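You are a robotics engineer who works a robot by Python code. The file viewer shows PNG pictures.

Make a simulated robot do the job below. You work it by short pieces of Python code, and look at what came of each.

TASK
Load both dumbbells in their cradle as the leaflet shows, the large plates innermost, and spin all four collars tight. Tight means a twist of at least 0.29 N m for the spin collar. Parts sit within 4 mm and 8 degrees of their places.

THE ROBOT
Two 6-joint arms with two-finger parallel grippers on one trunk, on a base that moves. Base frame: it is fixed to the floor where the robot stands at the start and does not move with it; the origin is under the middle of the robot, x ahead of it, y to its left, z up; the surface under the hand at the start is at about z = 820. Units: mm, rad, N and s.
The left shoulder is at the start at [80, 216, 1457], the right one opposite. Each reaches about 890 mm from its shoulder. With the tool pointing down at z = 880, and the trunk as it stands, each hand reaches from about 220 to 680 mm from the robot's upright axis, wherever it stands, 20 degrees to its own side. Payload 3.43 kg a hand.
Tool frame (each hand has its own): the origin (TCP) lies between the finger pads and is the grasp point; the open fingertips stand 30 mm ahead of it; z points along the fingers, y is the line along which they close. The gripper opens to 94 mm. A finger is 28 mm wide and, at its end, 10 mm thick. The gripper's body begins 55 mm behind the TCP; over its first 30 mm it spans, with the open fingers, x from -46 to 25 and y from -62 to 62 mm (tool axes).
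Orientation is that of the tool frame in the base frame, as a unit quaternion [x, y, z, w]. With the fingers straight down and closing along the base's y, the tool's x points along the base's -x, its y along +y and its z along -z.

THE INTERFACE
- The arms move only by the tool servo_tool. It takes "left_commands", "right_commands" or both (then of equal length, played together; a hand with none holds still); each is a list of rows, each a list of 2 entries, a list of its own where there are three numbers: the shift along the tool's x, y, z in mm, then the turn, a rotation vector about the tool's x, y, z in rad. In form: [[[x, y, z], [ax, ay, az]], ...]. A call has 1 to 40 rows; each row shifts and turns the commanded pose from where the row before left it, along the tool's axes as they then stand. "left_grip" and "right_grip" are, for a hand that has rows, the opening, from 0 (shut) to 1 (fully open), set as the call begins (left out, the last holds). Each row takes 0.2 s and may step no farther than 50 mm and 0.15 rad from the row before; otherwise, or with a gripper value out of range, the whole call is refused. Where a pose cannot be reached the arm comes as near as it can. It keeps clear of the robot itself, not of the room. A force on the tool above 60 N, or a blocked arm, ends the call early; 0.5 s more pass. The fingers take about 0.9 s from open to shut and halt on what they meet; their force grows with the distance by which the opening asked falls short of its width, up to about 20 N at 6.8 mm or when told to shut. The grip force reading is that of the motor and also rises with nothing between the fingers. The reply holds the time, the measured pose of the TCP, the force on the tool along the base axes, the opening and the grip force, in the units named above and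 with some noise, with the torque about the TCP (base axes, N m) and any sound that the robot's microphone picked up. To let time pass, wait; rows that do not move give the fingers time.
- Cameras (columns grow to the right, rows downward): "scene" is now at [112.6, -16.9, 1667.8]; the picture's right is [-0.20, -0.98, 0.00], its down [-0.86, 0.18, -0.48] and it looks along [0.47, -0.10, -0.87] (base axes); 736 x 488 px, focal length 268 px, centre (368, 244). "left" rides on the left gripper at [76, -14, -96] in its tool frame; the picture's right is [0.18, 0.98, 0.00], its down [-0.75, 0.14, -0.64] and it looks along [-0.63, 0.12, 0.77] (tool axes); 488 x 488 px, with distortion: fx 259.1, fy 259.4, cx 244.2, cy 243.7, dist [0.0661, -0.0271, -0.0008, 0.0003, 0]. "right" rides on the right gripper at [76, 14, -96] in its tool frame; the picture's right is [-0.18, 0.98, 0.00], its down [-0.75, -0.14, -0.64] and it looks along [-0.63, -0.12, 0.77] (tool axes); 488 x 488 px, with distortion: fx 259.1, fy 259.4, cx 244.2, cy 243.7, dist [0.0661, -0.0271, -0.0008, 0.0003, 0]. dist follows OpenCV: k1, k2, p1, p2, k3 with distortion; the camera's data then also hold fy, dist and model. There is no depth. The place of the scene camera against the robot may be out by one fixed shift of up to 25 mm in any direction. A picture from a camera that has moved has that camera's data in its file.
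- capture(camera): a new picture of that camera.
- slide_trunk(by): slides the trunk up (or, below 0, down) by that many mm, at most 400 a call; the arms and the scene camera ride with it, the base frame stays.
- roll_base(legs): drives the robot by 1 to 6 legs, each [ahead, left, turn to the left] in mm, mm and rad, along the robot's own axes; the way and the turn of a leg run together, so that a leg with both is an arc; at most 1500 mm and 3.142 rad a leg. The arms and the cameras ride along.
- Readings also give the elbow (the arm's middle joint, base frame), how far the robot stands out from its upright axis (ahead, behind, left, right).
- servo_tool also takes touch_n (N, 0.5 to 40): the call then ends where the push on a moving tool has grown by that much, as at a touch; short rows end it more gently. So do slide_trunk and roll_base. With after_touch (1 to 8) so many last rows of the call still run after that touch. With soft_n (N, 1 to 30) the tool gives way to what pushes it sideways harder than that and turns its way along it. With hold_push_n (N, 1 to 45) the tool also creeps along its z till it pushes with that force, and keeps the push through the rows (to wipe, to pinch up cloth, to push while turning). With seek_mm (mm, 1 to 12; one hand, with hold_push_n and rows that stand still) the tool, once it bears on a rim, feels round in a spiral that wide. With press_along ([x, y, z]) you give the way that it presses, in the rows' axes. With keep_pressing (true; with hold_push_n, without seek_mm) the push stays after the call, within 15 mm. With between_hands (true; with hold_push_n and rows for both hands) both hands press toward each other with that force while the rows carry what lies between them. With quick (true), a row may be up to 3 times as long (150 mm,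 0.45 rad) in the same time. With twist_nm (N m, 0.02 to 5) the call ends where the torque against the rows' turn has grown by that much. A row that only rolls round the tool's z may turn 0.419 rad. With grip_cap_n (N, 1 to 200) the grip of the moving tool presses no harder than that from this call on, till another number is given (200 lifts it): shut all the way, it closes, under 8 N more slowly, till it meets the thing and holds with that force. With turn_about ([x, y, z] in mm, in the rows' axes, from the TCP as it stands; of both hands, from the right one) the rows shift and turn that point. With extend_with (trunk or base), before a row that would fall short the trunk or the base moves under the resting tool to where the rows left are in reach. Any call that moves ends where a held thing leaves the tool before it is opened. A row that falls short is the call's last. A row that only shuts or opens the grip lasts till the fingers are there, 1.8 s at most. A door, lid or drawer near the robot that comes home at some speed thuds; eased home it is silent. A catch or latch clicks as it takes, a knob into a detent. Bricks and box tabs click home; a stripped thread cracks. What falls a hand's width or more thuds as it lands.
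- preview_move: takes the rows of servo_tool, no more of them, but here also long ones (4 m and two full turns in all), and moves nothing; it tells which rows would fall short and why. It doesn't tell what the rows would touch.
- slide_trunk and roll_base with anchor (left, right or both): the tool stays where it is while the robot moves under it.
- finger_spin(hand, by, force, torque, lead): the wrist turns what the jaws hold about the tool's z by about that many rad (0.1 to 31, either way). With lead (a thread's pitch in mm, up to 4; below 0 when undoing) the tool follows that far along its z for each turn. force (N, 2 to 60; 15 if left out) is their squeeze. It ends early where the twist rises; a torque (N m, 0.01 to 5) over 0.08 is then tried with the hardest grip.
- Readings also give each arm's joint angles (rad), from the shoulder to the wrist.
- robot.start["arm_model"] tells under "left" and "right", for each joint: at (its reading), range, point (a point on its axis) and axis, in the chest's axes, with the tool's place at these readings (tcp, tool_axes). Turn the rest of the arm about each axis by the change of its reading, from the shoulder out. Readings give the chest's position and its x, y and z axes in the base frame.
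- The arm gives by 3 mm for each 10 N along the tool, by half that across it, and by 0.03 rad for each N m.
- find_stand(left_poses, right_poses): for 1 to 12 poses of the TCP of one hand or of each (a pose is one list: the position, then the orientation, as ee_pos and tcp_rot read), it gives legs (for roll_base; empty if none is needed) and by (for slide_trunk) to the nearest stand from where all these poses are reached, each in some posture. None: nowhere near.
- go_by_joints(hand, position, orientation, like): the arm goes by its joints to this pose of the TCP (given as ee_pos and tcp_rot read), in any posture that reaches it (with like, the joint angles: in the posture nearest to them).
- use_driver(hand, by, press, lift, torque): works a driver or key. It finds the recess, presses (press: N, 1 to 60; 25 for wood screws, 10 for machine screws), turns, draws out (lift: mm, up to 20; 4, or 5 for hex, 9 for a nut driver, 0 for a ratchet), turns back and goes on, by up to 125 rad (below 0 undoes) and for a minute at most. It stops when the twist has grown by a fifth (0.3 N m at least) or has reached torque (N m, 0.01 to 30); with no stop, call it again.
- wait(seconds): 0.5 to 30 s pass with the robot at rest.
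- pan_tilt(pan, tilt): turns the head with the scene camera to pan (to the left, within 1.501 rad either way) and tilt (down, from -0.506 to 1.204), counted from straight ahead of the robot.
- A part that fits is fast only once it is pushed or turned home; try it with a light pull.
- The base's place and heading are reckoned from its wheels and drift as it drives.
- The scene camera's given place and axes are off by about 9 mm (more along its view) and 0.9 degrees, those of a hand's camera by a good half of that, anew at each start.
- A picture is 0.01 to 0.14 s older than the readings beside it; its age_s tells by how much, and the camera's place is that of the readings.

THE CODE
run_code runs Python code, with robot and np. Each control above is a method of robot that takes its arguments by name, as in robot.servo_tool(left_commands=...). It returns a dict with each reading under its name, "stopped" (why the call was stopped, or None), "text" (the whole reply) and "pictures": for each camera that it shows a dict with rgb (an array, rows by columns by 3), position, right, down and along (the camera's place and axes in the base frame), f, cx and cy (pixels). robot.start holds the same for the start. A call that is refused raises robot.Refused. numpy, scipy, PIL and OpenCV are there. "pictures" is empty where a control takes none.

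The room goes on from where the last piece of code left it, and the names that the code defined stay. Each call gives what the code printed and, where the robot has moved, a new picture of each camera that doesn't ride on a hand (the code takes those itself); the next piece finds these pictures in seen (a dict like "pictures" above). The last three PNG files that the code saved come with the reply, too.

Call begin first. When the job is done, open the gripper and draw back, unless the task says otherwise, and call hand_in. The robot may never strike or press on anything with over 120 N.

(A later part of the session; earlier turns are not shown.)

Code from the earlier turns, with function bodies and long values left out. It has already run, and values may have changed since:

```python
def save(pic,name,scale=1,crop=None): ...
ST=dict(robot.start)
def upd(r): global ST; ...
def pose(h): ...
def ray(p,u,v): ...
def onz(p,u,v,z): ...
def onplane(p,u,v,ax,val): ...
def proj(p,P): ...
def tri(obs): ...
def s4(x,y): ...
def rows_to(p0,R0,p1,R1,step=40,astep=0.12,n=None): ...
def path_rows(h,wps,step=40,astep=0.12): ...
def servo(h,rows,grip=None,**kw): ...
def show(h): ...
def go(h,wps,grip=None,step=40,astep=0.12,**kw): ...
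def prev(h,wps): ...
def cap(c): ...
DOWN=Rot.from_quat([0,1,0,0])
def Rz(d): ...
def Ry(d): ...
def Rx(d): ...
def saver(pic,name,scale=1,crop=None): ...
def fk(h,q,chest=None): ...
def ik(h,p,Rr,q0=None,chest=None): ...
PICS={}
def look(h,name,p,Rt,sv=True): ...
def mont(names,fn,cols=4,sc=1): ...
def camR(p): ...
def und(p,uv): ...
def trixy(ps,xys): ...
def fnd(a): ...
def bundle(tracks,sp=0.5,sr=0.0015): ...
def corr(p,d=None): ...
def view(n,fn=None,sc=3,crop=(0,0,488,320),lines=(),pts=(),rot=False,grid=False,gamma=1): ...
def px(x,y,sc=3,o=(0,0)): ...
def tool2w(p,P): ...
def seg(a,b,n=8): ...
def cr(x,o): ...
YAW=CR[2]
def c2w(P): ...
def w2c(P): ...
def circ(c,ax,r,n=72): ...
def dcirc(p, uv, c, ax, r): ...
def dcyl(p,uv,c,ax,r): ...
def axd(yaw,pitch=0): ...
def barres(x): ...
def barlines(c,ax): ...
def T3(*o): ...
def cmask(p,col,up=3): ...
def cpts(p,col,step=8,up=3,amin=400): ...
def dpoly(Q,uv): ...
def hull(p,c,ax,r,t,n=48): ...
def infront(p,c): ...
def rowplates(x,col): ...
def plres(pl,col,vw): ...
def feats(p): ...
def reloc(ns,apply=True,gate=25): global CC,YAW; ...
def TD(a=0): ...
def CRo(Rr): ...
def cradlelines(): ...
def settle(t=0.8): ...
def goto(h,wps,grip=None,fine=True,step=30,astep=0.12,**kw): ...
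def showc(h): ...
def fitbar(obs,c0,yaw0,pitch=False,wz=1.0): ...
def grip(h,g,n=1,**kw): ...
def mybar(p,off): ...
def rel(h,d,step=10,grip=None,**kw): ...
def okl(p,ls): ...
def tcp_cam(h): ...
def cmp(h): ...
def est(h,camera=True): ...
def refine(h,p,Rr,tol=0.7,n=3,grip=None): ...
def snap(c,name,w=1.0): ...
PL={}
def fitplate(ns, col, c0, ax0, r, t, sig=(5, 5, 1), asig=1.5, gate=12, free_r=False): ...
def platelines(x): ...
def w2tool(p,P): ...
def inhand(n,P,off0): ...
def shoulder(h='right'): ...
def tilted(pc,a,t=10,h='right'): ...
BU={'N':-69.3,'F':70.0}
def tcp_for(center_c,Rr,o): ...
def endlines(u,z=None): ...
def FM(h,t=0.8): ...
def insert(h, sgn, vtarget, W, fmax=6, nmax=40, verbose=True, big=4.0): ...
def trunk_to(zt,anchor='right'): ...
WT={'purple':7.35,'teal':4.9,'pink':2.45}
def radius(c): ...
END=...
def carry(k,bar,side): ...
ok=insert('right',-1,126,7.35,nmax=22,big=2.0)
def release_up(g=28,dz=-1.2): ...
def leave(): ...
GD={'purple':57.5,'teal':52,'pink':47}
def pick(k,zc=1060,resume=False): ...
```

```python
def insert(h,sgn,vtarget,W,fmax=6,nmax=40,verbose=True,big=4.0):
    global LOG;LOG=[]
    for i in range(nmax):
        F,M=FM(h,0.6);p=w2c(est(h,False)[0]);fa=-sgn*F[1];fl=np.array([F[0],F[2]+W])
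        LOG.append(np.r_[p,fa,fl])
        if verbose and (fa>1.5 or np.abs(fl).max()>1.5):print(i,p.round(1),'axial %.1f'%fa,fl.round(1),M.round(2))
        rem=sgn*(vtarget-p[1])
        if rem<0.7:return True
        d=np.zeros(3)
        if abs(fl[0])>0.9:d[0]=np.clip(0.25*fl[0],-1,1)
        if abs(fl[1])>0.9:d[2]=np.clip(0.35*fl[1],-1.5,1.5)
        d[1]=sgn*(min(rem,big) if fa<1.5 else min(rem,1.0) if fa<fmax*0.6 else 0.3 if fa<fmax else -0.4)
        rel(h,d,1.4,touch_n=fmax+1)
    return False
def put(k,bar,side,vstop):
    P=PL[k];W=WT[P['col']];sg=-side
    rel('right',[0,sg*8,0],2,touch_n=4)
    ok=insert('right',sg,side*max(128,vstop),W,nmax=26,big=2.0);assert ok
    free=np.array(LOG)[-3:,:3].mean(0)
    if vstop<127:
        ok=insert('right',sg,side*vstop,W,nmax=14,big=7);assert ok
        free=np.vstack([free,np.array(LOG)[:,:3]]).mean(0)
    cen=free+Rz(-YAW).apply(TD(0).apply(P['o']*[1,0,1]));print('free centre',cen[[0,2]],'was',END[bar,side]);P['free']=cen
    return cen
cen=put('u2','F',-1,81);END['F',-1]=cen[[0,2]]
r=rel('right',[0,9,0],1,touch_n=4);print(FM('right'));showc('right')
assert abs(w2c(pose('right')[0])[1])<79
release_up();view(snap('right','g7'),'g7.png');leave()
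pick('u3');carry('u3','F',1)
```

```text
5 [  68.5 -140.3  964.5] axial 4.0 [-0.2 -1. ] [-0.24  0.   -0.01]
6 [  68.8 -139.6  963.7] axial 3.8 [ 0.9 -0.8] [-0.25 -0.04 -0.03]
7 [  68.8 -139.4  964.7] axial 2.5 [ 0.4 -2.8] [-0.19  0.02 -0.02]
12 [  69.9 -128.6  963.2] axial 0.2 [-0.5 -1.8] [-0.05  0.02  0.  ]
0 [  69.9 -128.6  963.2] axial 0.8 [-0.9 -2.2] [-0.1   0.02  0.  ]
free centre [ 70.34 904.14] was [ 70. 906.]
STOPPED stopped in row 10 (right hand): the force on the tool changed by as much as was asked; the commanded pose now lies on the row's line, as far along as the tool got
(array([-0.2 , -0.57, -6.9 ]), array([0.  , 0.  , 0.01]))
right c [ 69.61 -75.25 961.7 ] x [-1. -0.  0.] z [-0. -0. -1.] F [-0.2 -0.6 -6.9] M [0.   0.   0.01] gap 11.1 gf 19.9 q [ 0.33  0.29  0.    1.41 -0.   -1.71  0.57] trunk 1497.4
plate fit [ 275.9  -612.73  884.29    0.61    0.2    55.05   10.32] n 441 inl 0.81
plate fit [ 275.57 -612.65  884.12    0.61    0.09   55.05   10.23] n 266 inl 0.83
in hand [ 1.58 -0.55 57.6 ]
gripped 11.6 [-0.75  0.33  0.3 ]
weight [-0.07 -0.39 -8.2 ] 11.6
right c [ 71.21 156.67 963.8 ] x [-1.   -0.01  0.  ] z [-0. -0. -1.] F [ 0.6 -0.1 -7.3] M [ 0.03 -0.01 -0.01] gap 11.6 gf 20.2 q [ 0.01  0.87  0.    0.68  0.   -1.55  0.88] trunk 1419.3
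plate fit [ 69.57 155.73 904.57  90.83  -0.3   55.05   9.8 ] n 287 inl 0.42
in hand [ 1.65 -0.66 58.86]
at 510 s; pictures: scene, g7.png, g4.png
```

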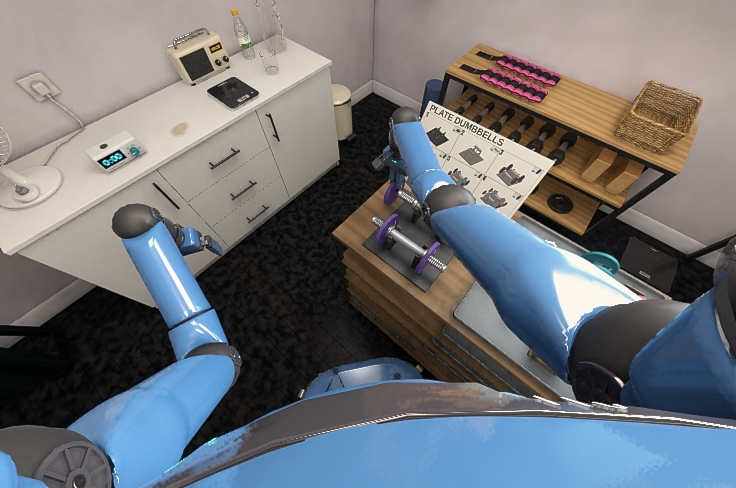

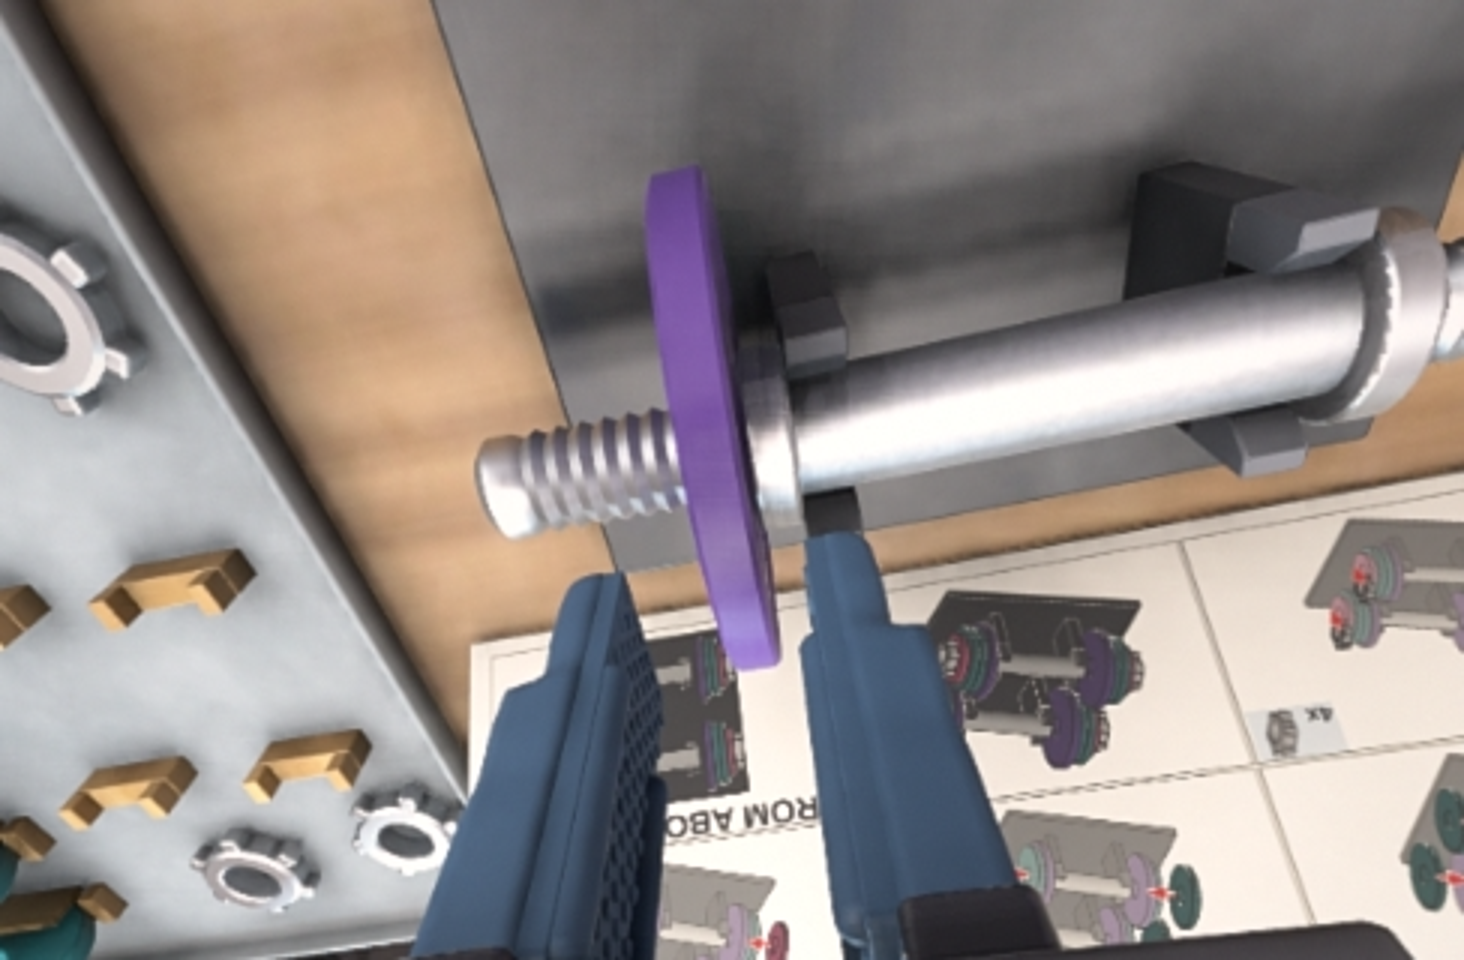

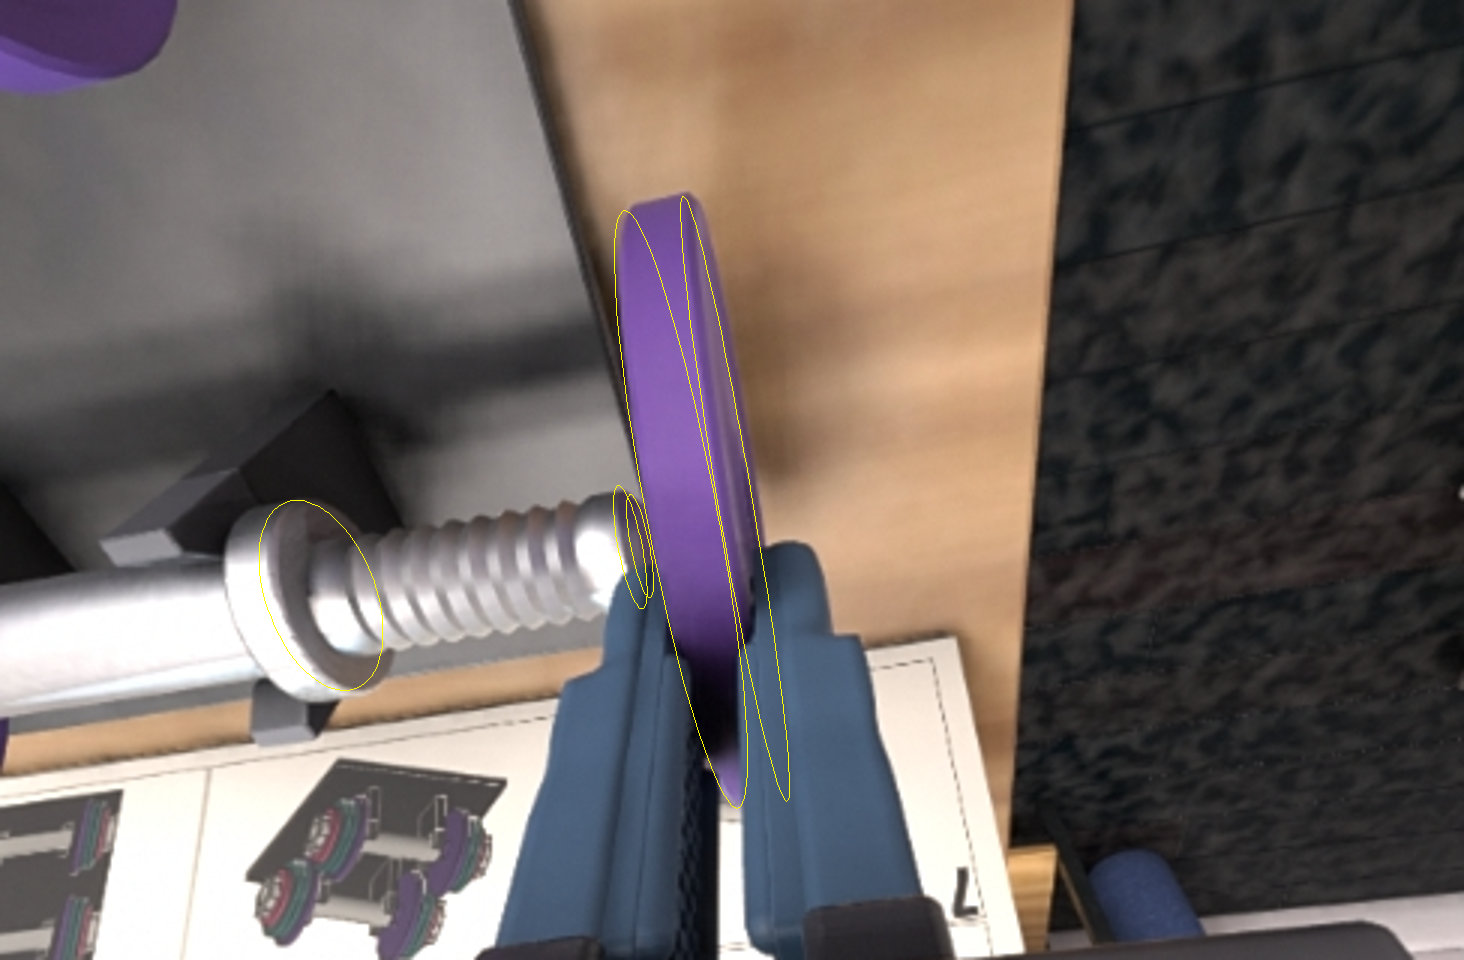

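```python
END['N',-1][1]=904.5;END['N',1][1]=904.5
rel('right',[0.9,0,-0.8])
cen=put('u3','F',1,82);END['F',1]=cen[[0,2]]
r=rel('right',[0,-9,0],1,touch_n=4);print(FM('right'));showc('right')
assert abs(w2c(pose('right')[0])[1])<80
release_up();view(snap('right','g7'),'g7.png');leave()
pick('t0');carry('t0','N',-1)
```

```text
free centre [ 70.61 905.77] was [ 70. 906.]
STOPPED stopped in row 8 (right hand): the force on the tool changed by as much as was asked; the commanded pose now lies on the row's line, as far along as the tool got
(array([ 0.84,  3.1 , -7.5 ]), array([ 0.2 , -0.02, -0.05]))
right c [ 72.55  78.3  963.2 ] x [-1. -0.  0.] z [-0.  0. -1.] F [ 0.8  3.1 -7.5] M [ 0.2  -0.02 -0.05] gap 11.6 gf 19.7 q [ 0.1   0.62  0.    1.14  0.   -1.76  0.8 ] trunk 1419.3
plate fit [ -88.36 -488.62  875.35    0.4     0.05   47.02    9.45] n 372 inl 0.94
plate fit [ -88.89 -488.12  874.78    0.43   -0.13   47.02    9.44] n 232 inl 0.87
in hand [ 1.19 -1.51 51.94]
gripped 10.6 [-0.84 -0.16  0.1 ]
weight [ 0.03  0.2  -5.4 ] 10.6
right c [ -69.44 -155.61  956.4 ] x [-1.    0.    0.01] z [-0.01 -0.   -1.  ] F [ 1.  -0.1 -4.4] M [-0.05  0.02  0.03] gap 10.6 gf 20.0 q [ 0.3  -0.15  0.    1.92  0.   -1.77  0.59] trunk 1499.2
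plate fit [ -70.65 -156.75  904.84   88.74   -0.83   47.02    9.22] n 173 inl 0.5
in hand [ 0.9  -1.13 52.29]
at 586 s; pictures: scene, g7.png, g4.png
```

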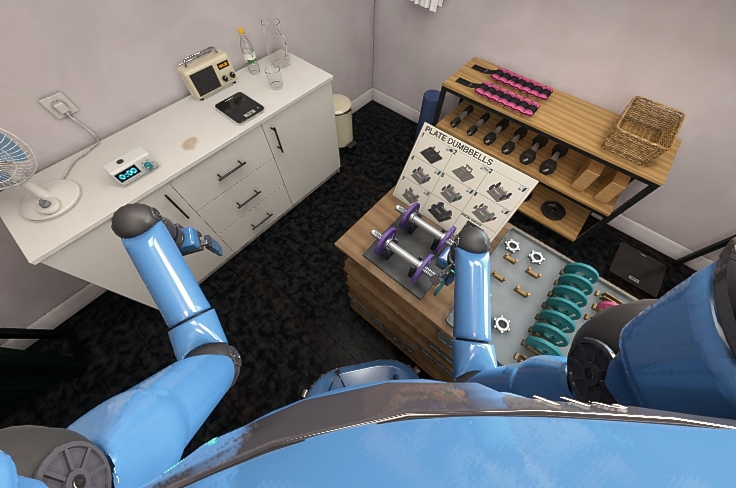

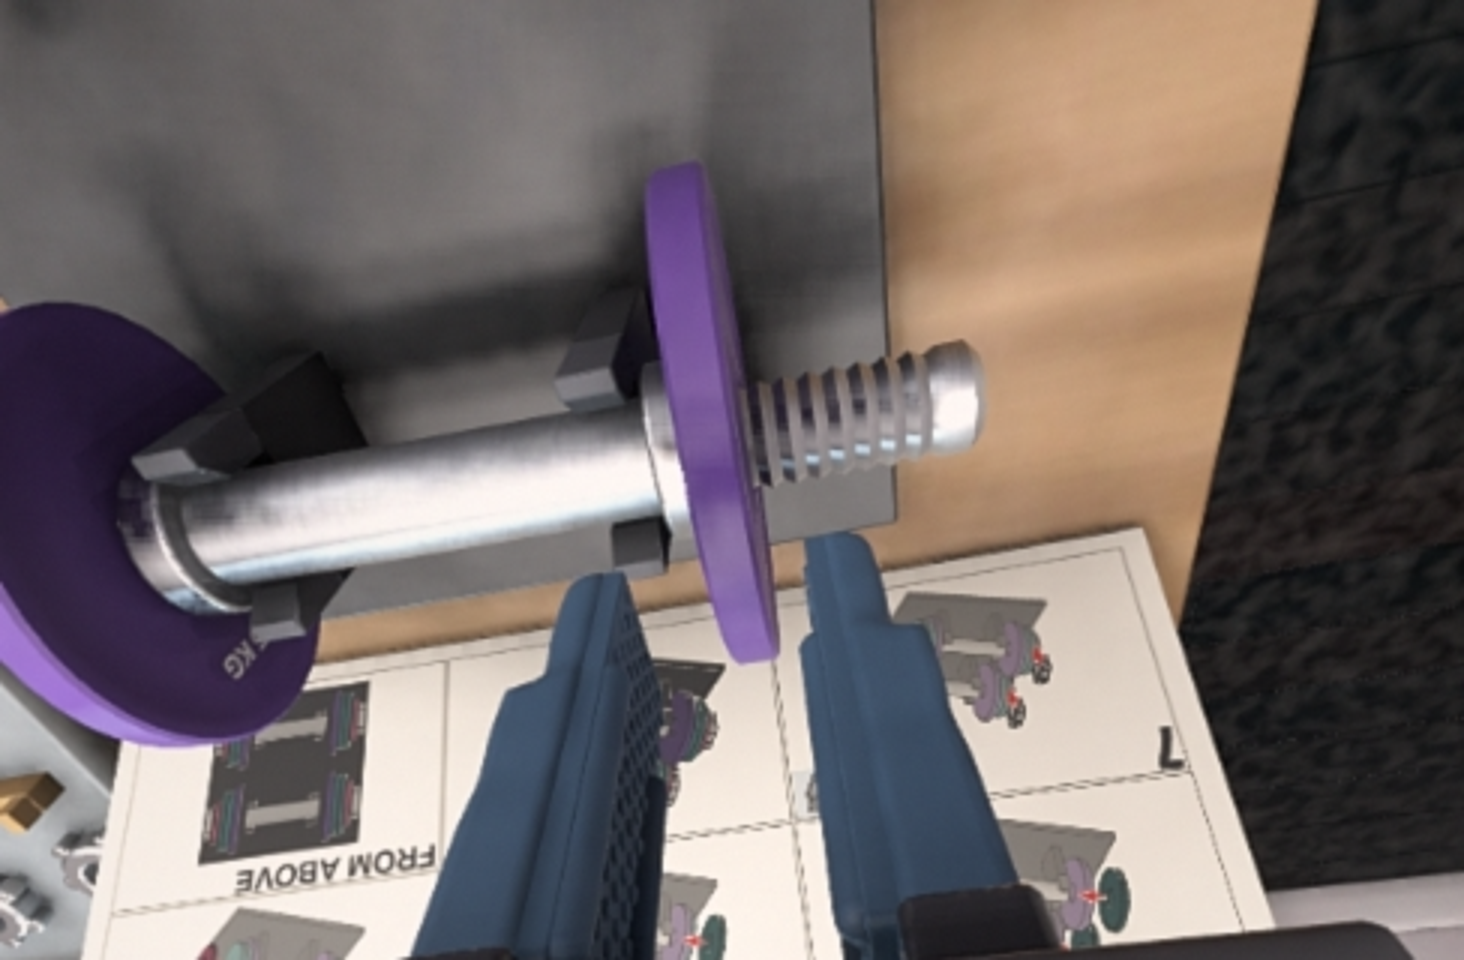

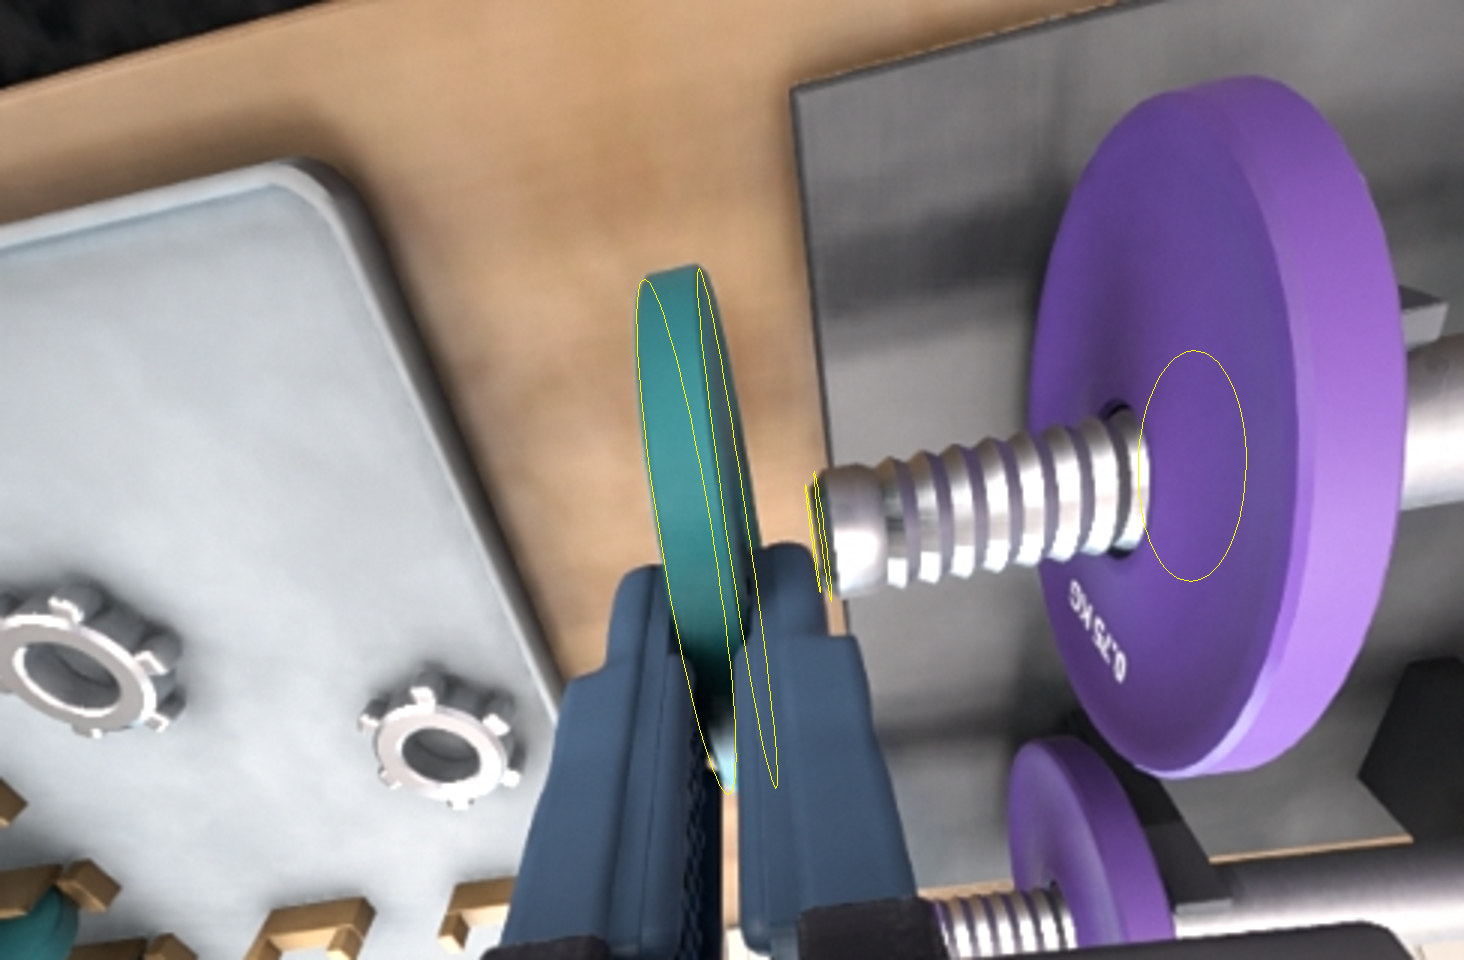

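```python
def release_push(k,bar,side,vface):
    # vface: expected outer face when home
    P=PL[k];u,z=END[bar,side]
    rel('right',[0,0,-0.8]);grip('right',19/94);settle(0.6);F,M=FM('right',0.5)
    p=w2c(est('right')[0]);vpl=abs(p[1])
    r=rel('right',[0,0,996-p[2]],12,touch_n=5);assert not r['stopped']
    g=88
    snap('right','g7')
    vt=side*(vpl+5.3+5-g/2)
    goto('right',[(c2w([u,vt,996]),TD(0))],grip=g/94,fine=False,step=12);settle(0.5)
    zt=z+(52 if P['col']=='teal' else 48.5)
    r=goto('right',[(c2w([u,vt,zt]),TD(0))],step=10,touch_n=4);assert not r['stopped']
    d=(vpl+5.3+5)-vface
    r=rel('right',[0,-side*(d-4),0],2.5,touch_n=7);F,M=FM('right',0.6);print('push',F,abs(w2c(est('right')[0])[1])+g/2)
    if not r['stopped']:
        r=rel('right',[0,-side*9,0],0.8,touch_n=6);F,M=FM('right',0.6);print('home',F,abs(w2c(est('right')[0])[1])+g/2,'expected',vface)
    rel('right',[0,side*5,0],3)
    p=w2c(pose('right')[0]);rel('right',[0,0,1012-p[2]],15,touch_n=5)
    goto('right',[(c2w([u,side*90,1012]),TD(0))],fine=False,step=25)
    view(snap('right','g8'),'g8.png')
cen=put('t0','N',-1,112);END['N',-1]=cen[[0,2]]
release_push('t0','N',-1,92);view('g7','g7.png')
```

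```text
5 [ -70.2 -137.6  957. ] axial -0.9 [ 2.1 -2.1] [ 0.03 -0.13 -0.03]
6 [ -69.8 -135.5  956.3] axial 0.3 [ 1.6 -0.7] [-0.03 -0.   -0.02]
8 [ -69.  -132.6  956.4] axial 0.5 [ 1.9 -0.5] [ 0.    0.   -0.02]
free centre [-70.15 904.6 ] was [-69.7 904.5]
push [-0.56 -0.92  0.3 ] 96.69455457976177
STOPPED stopped in row 12 (right hand): the force on the tool changed by as much as was asked; the commanded pose now lies on the row's line, as far along as the tool got
home [-0.78 -4.53  2.3 ] 92.04013545359126 expected 92
at 638 s; pictures: scene, g8.png, g7.png
```

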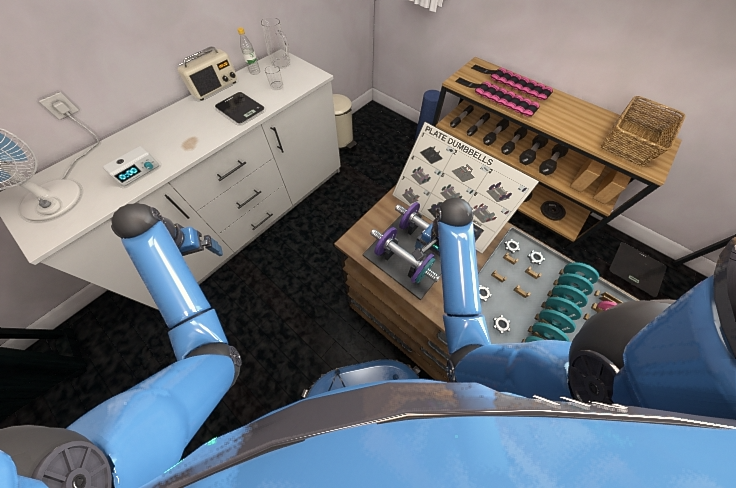

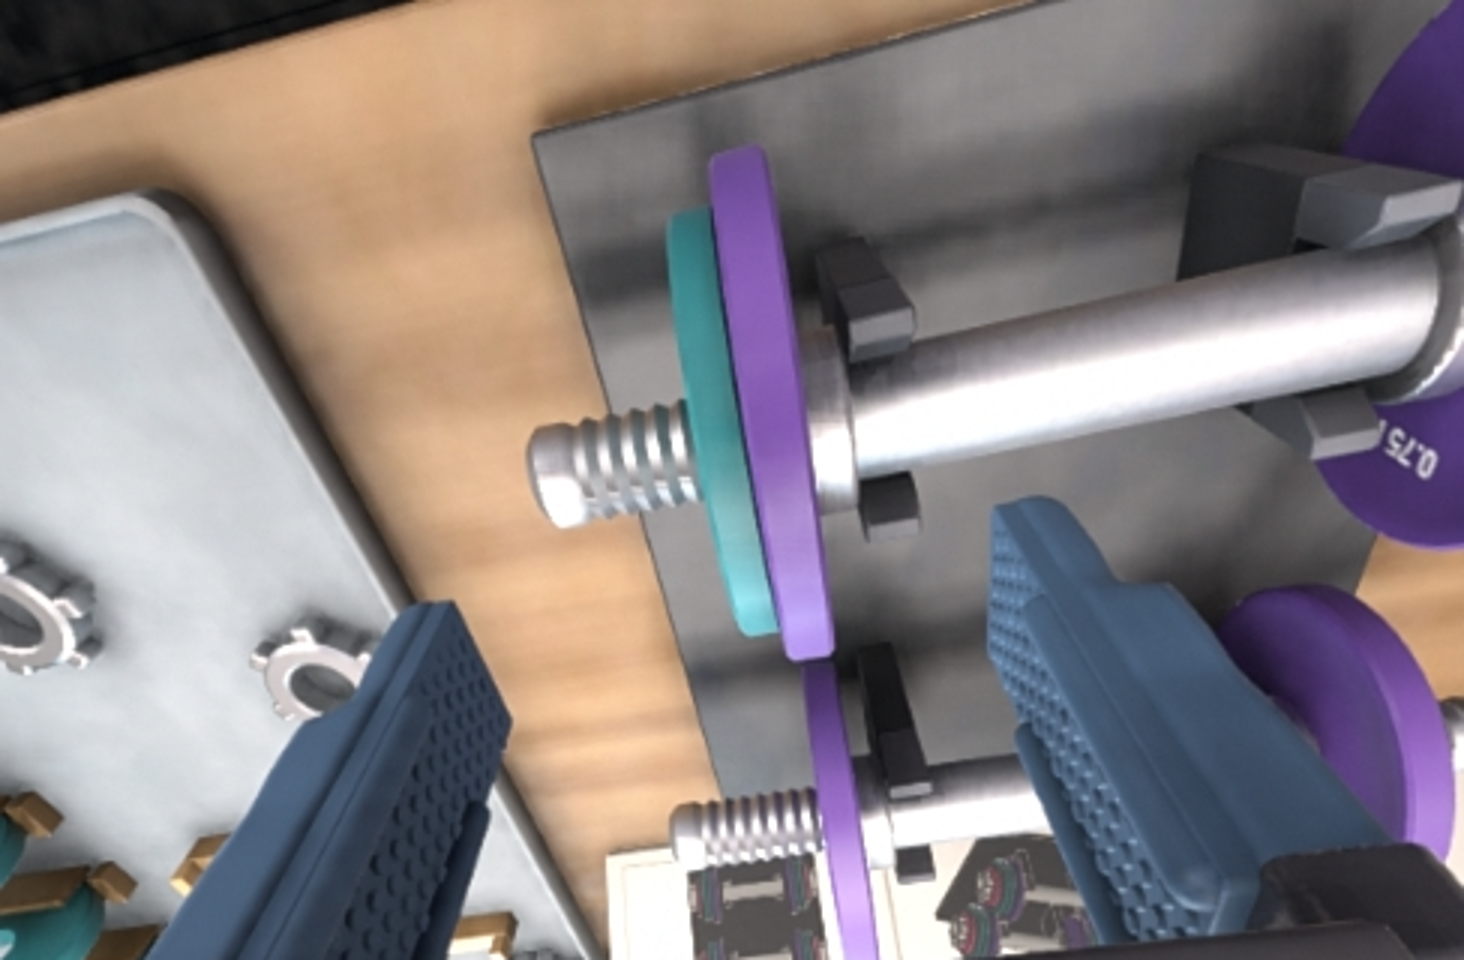

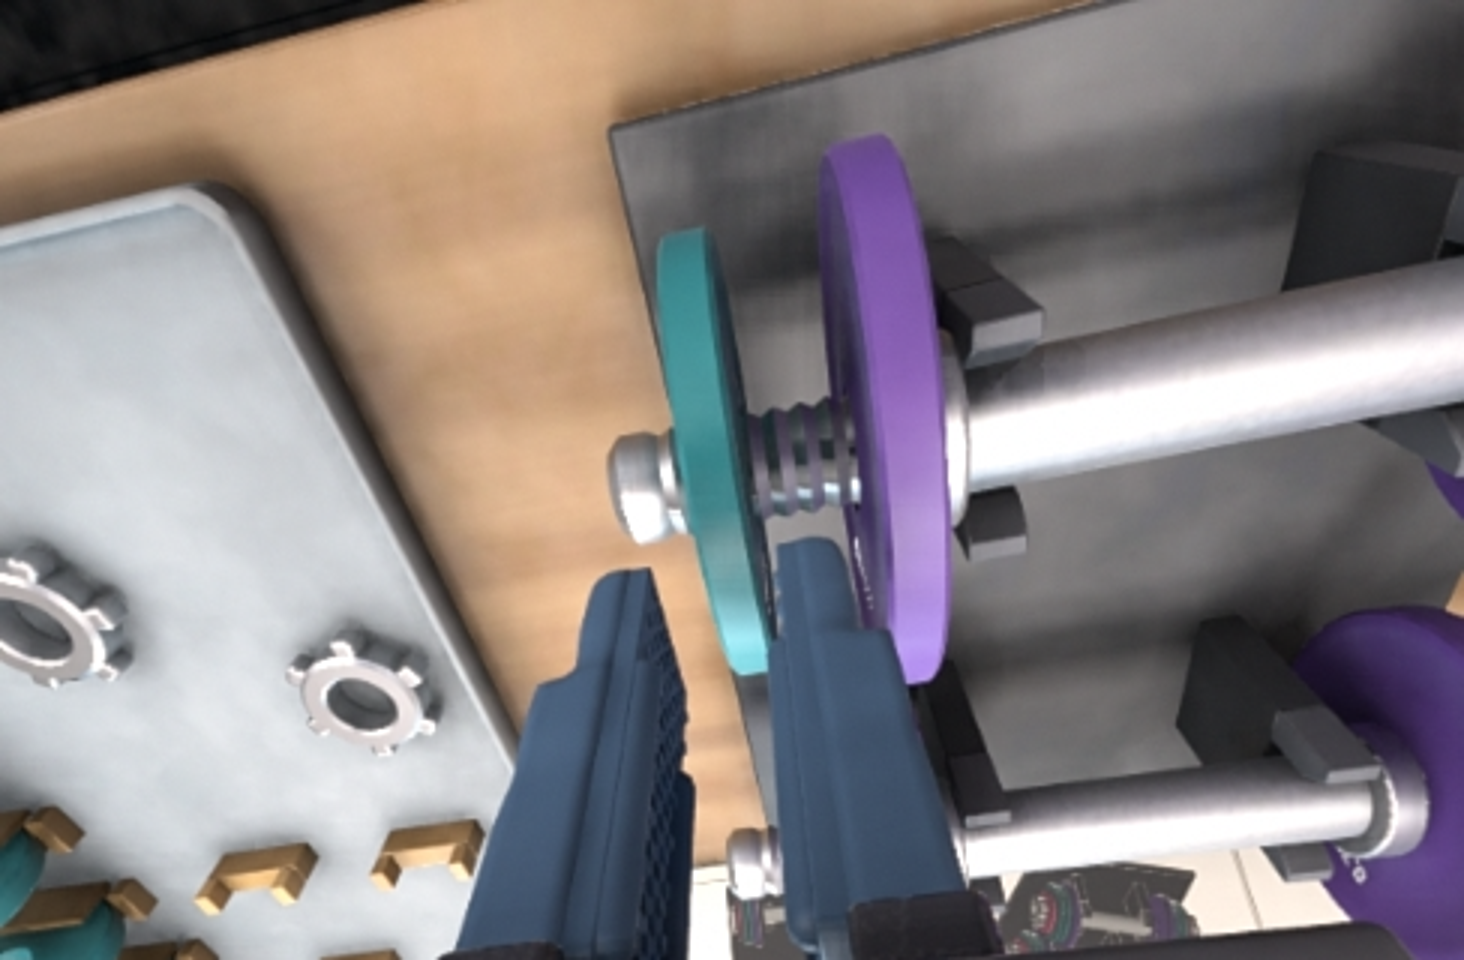

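```python
def cycle(k,bar,side,vstop,vface):
    leave();pick(k);carry(k,bar,side)
    P=PL[k];assert np.linalg.norm((P['o1']-P['o'])[[0,2]])<3
    cen=put(k,bar,side,vstop);END[bar,side]=0.5*(END[bar,side]+cen[[0,2]])
    release_push(k,bar,side,vface);view('g8',k+'.png',sc=2)
    import os;os.remove('g4.png');os.remove('g8.png')
cycle('t1','N',1,112,92)
```

```text
plate fit [ -36.16 -488.15  875.01    0.39    0.01   47.02    9.45] n 374 inl 0.93
plate fit [ -36.11 -487.83  874.79    0.54   -0.09   47.02    9.44] n 245 inl 0.82
in hand [ 0.89 -0.27 51.83]
gripped 10.3 [-0.69  0.73  0.3 ]
weight [ 0.12  0.08 -4.7 ] 10.3
right c [-69.64 155.59 956.9 ] x [-1.  0. -0.] z [ 0. -0. -1.] F [-0.3 -0.  -4.9] M [ 0.03 -0.01  0.01] gap 10.3 gf 20.3 q [-0.2   0.56  0.    0.96 -0.   -1.53  1.09] trunk 1499.1
plate fit [-69.81 152.2  904.11  86.99  -2.13  47.02   9.2 ] n 167 inl 0.65
in hand [ 0.72 -3.43 52.19]
free centre [-70.05 904.09] was [-69.9 904.5]
push [-0.91  1.17  0.8 ] 96.73352460781267
STOPPED stopped in row 12 (right hand): the force on the tool changed by as much as was asked; the commanded pose now lies on the row's line, as far along as the tool got
home [0.63 3.65 0.8 ] 92.20146699101912 expected 92
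at 717 s; pictures: scene, t1.png
```

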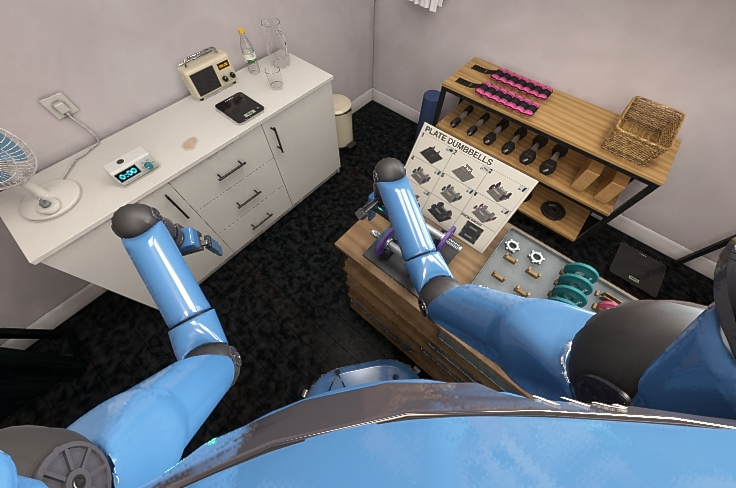

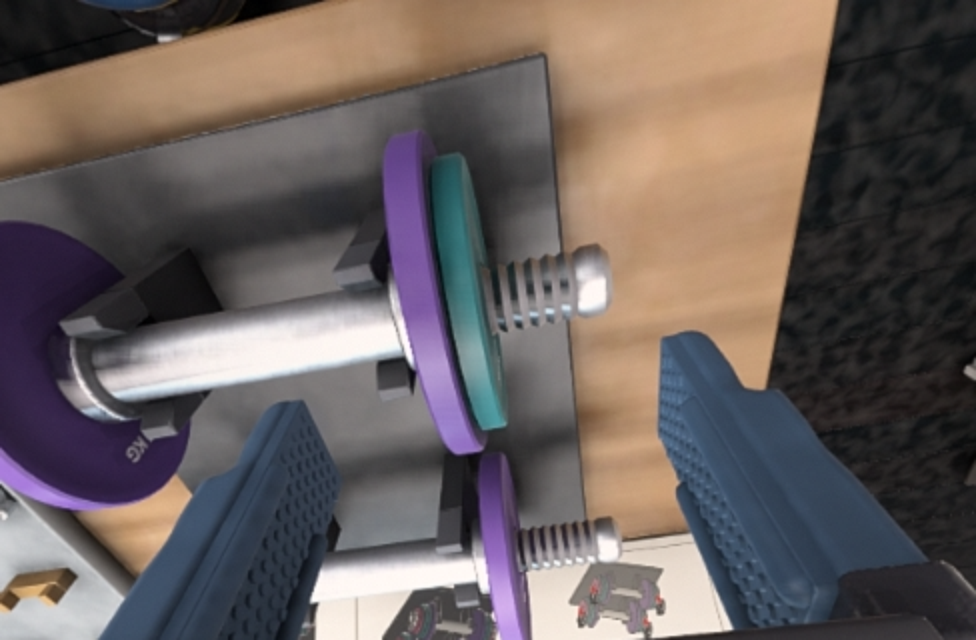

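```python
cycle('t2','F',-1,112,92)
cycle('t3','F',1,113,93)
```

```text
plate fit [  16.11 -488.14  875.38    0.45    0.11   47.02    9.42] n 365 inl 0.95
plate fit [  15.19 -488.31  874.67    0.37   -0.     47.02    9.39] n 240 inl 0.89
in hand [ 0.31 -0.34 52.58]
gripped 10.3 [-0.64 -0.19 -0.1 ]
weight [ 0.2   0.57 -4.9 ] 10.3
right c [  71.09 -156.4   958.  ] x [-1.   -0.   -0.01] z [ 0.01  0.   -1.  ] F [-0.1  0.1 -5.1] M [ 0.02 -0.    0.02] gap 10.3 gf 20.0 q [ 0.49  0.18  0.    1.54  0.   -1.72  0.4 ] trunk 1499.0
plate fit [  70.87 -157.02  904.35   89.06   -0.47   47.02    9.25] n 180 inl 0.49
in hand [-0.07 -0.95 52.81]
5 [  70.4 -137.9  956. ] axial 0.1 [-0.3  1.5] [-0.02  0.01  0.02]
7 [  69.1 -135.   957.6] axial 0.7 [-0.  -2.4] [-0.02 -0.03  0.02]
2 [  69.1 -114.3  957.9] axial 1.1 [ 0.8 -2.1] [-0.05 -0.01 -0.04]
free centre [ 69.21 904.73] was [ 70.34 904.14]
push [ 0.58 -1.32  0.7 ] 96.10243326682445
STOPPED stopped in row 12 (right hand): the force on the tool changed by as much as was asked; the commanded pose now lies on the row's line, as far along as the tool got
home [ 0.56 -4.36 -1.3 ] 91.54266811317179 expected 92
plate fit [  67.85 -487.85  874.76    0.52    0.12   47.02    9.38] n 377 inl 0.94
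plate fit [  67.62 -488.56  874.58    0.49    0.     47.02    9.46] n 237 inl 0.9
in hand [-0.42  0.11 51.71]
gripped 10.6 [ 0.28 -0.15  1.2 ]
weight [-0.15 -0.28 -5.5 ] 10.6
right c [ 70.   156.17 958.  ] x [-1.    0.01  0.  ] z [ 0.  0. -1.] F [ 0.1 -0.  -4.8] M [-0.01  0.   -0.03] gap 10.6 gf 20.1 q [ 0.    0.87  0.    0.64 -0.   -1.51  0.9 ] trunk 1422.5
plate fit [ 70.44 153.23 906.33  86.84  -1.96  47.02   9.21] n 160 inl 0.75
in hand [-0.59 -3.26 51.84]
4 [ 70.6 140.9 959.3] axial 2.9 [ 1.3 -2.8] [ 0.26 -0.02  0.03]
5 [ 70.4 139.8 957.5] axial -0.2 [ 0.1 -1.7] [-0.06  0.02  0.01]
6 [ 69.9 139.1 957.3] axial 0.1 [ 0.2 -1.6] [ 0.1  -0.06  0.01]
8 [ 69.4 134.8 956.2] axial 0.3 [1.8 0.6] [ 0.02 -0.11 -0.02]
9 [ 69.6 131.9 956.2] axial 0.3 [0.9 1.7] [ 0.03 -0.11  0.01]
0 [ 69.4 127.4 956.5] axial 0.1 [ 1.9 -0.2] [ 0.   -0.04  0.  ]
free centre [ 70.04 904.9 ] was [ 70.61 905.77]
push [1.21 1.11 1.5 ] 96.55533208771459
STOPPED stopped in row 10 (right hand): the force on the tool changed by as much as was asked; the commanded pose now lies on the row's line, as far along as the tool got
home [ 0.86  3.81 -0.1 ] 93.67209809727495 expected 93
at 884 s; pictures: scene, t2.png, t3.png
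```

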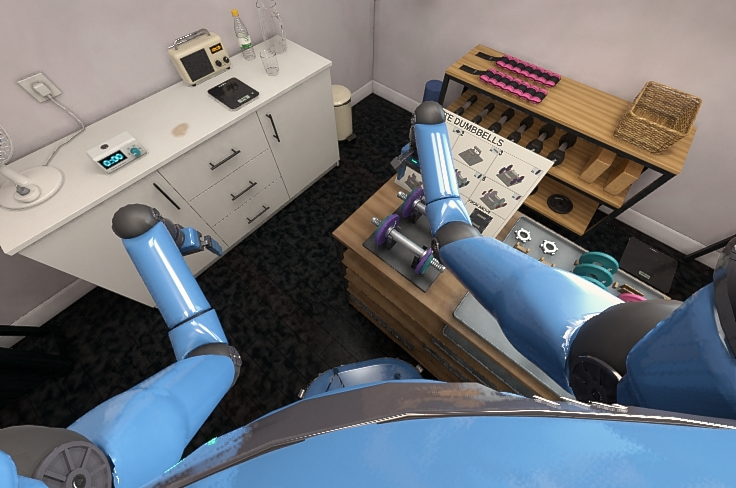

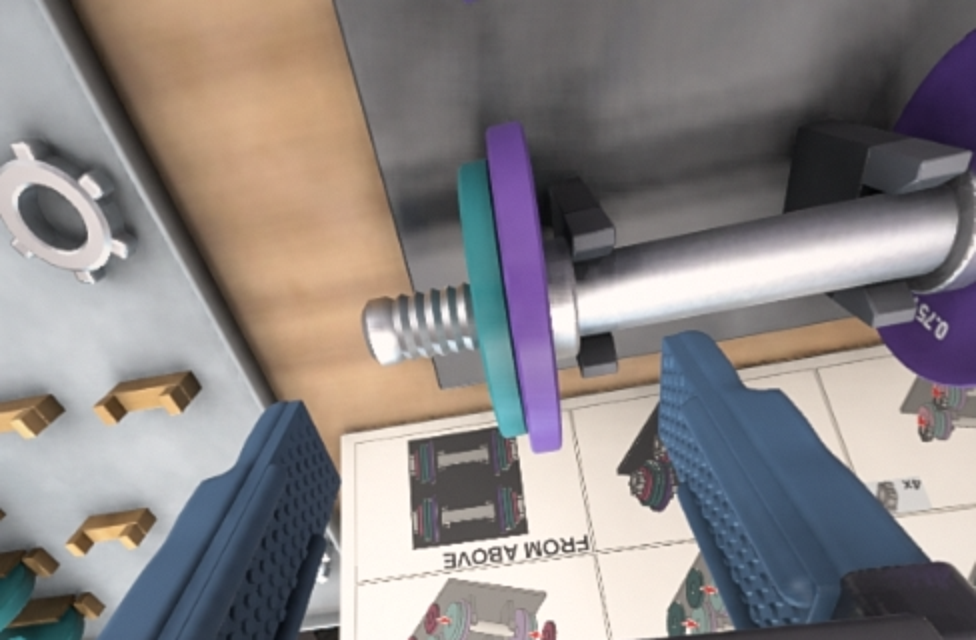

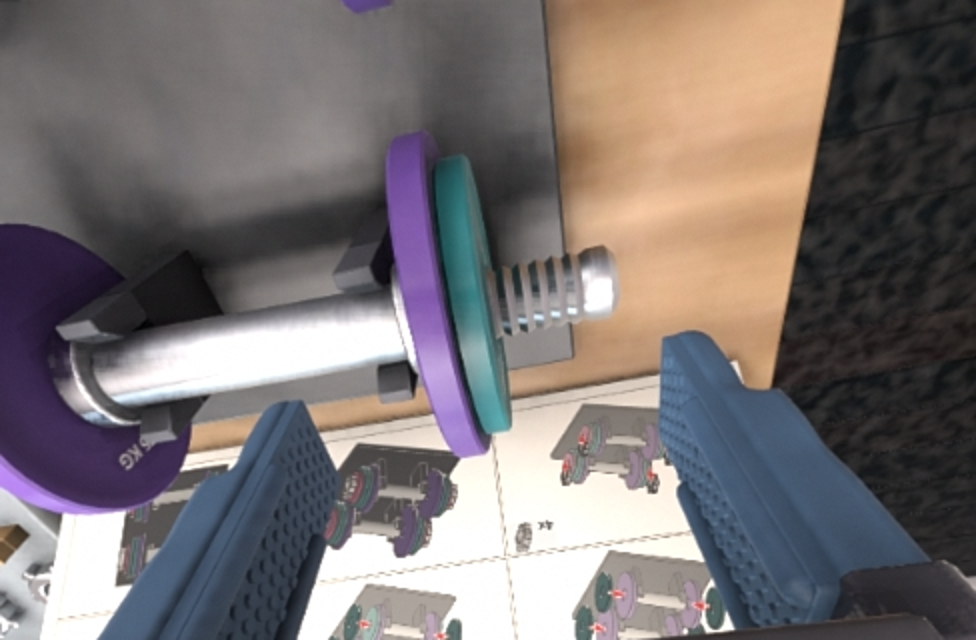

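```python
cycle('t4','N',-1,120.5,102.3)
cycle('t5','N',1,120.5,102.5)
```

```text
plate fit [ 119.57 -488.19  875.09    0.49    0.2    47.02    9.35] n 379 inl 0.89
plate fit [ 119.03 -488.28  874.64    0.47    0.     47.02    9.41] n 240 inl 0.88
in hand [-0.04 -0.21 52.72]
gripped 10.2 [ 0.35  0.24 -0.4 ]
weight [ 0.43  0.13 -3.6 ] 10.2
right c [ -69.06 -155.17  957.2 ] x [-1.    0.    0.01] z [-0.01 -0.01 -1.  ] F [-0.5  0.5 -4.9] M [0.01 0.02 0.05] gap 10.2 gf 19.6 q [ 0.3  -0.15  0.    1.92 -0.   -1.78  0.59] trunk 1500.3
plate fit [ -69.12 -156.18  904.69   89.72   -0.54   47.02    9.19] n 139 inl 0.78
in hand [-0.37 -0.33 53.14]
7 [ -70.  -133.9  958. ] axial 0.7 [-0.5 -3.3] [-0.04  0.02  0.01]
10 [ -68.5 -128.6  956.7] axial 0.7 [-2.   0.5] [-0.01  0.13 -0.03]
0 [ -68.5 -128.6  956.7] axial -0.2 [-2.3  0.4] [-0.02  0.14  0.02]
1 [ -70.3 -121.5  956.3] axial -0.2 [0.3 3.1] [ 0.   -0.05 -0.02]
free centre [-69.32 904.22] was [-70.15 904.6 ]
push [-0.95 -1.36  0.6 ] 105.54866349974552
STOPPED stopped in row 10 (right hand): the force on the tool changed by as much as was asked; the commanded pose now lies on the row's line, as far along as the tool got
home [ 1.57 -3.22  0.2 ] 102.66089637613793 expected 102.3
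plate fit [ 171.81 -488.17  874.83    0.39    0.19   47.02    9.46] n 373 inl 0.9
plate fit [ 172.09 -487.92  874.66    0.61    0.12   47.02    9.46] n 229 inl 0.94
in hand [-0.79 -0.17 51.33]
gripped 10.6 [-1.07  0.29 -0.5 ]
weight [ 0.59 -0.1  -4.9 ] 10.6
right c [-71.08 156.65 956.3 ] x [-1. -0. -0.] z [ 0.  0. -1.] F [-0.7 -0.9 -4.7] M [ 0.    0.01 -0.01] gap 10.6 gf 19.8 q [-0.2   0.56  0.    0.96  0.   -1.52  1.1 ] trunk 1501.0
plate fit [-70.53 153.27 904.44  86.78  -1.92  47.02   9.18] n 155 inl 0.7
in hand [-0.96 -3.57 51.67]
5 [-71.8 139.  955.6] axial 1.6 [0.8 0.2] [ 0.02 -0.04  0.01]
free centre [-70.03 904.29] was [-69.97 904.3 ]
push [-0.37  1.38  0.  ] 107.34697583496478
STOPPED stopped in row 12 (right hand): the force on the tool changed by as much as was asked; the commanded pose now lies on the row's line, as far along as the tool got
home [0.48 3.37 0.7 ] 102.97385449834016 expected 102.5
at 1045 s; pictures: scene, t4.png, t5.png
```

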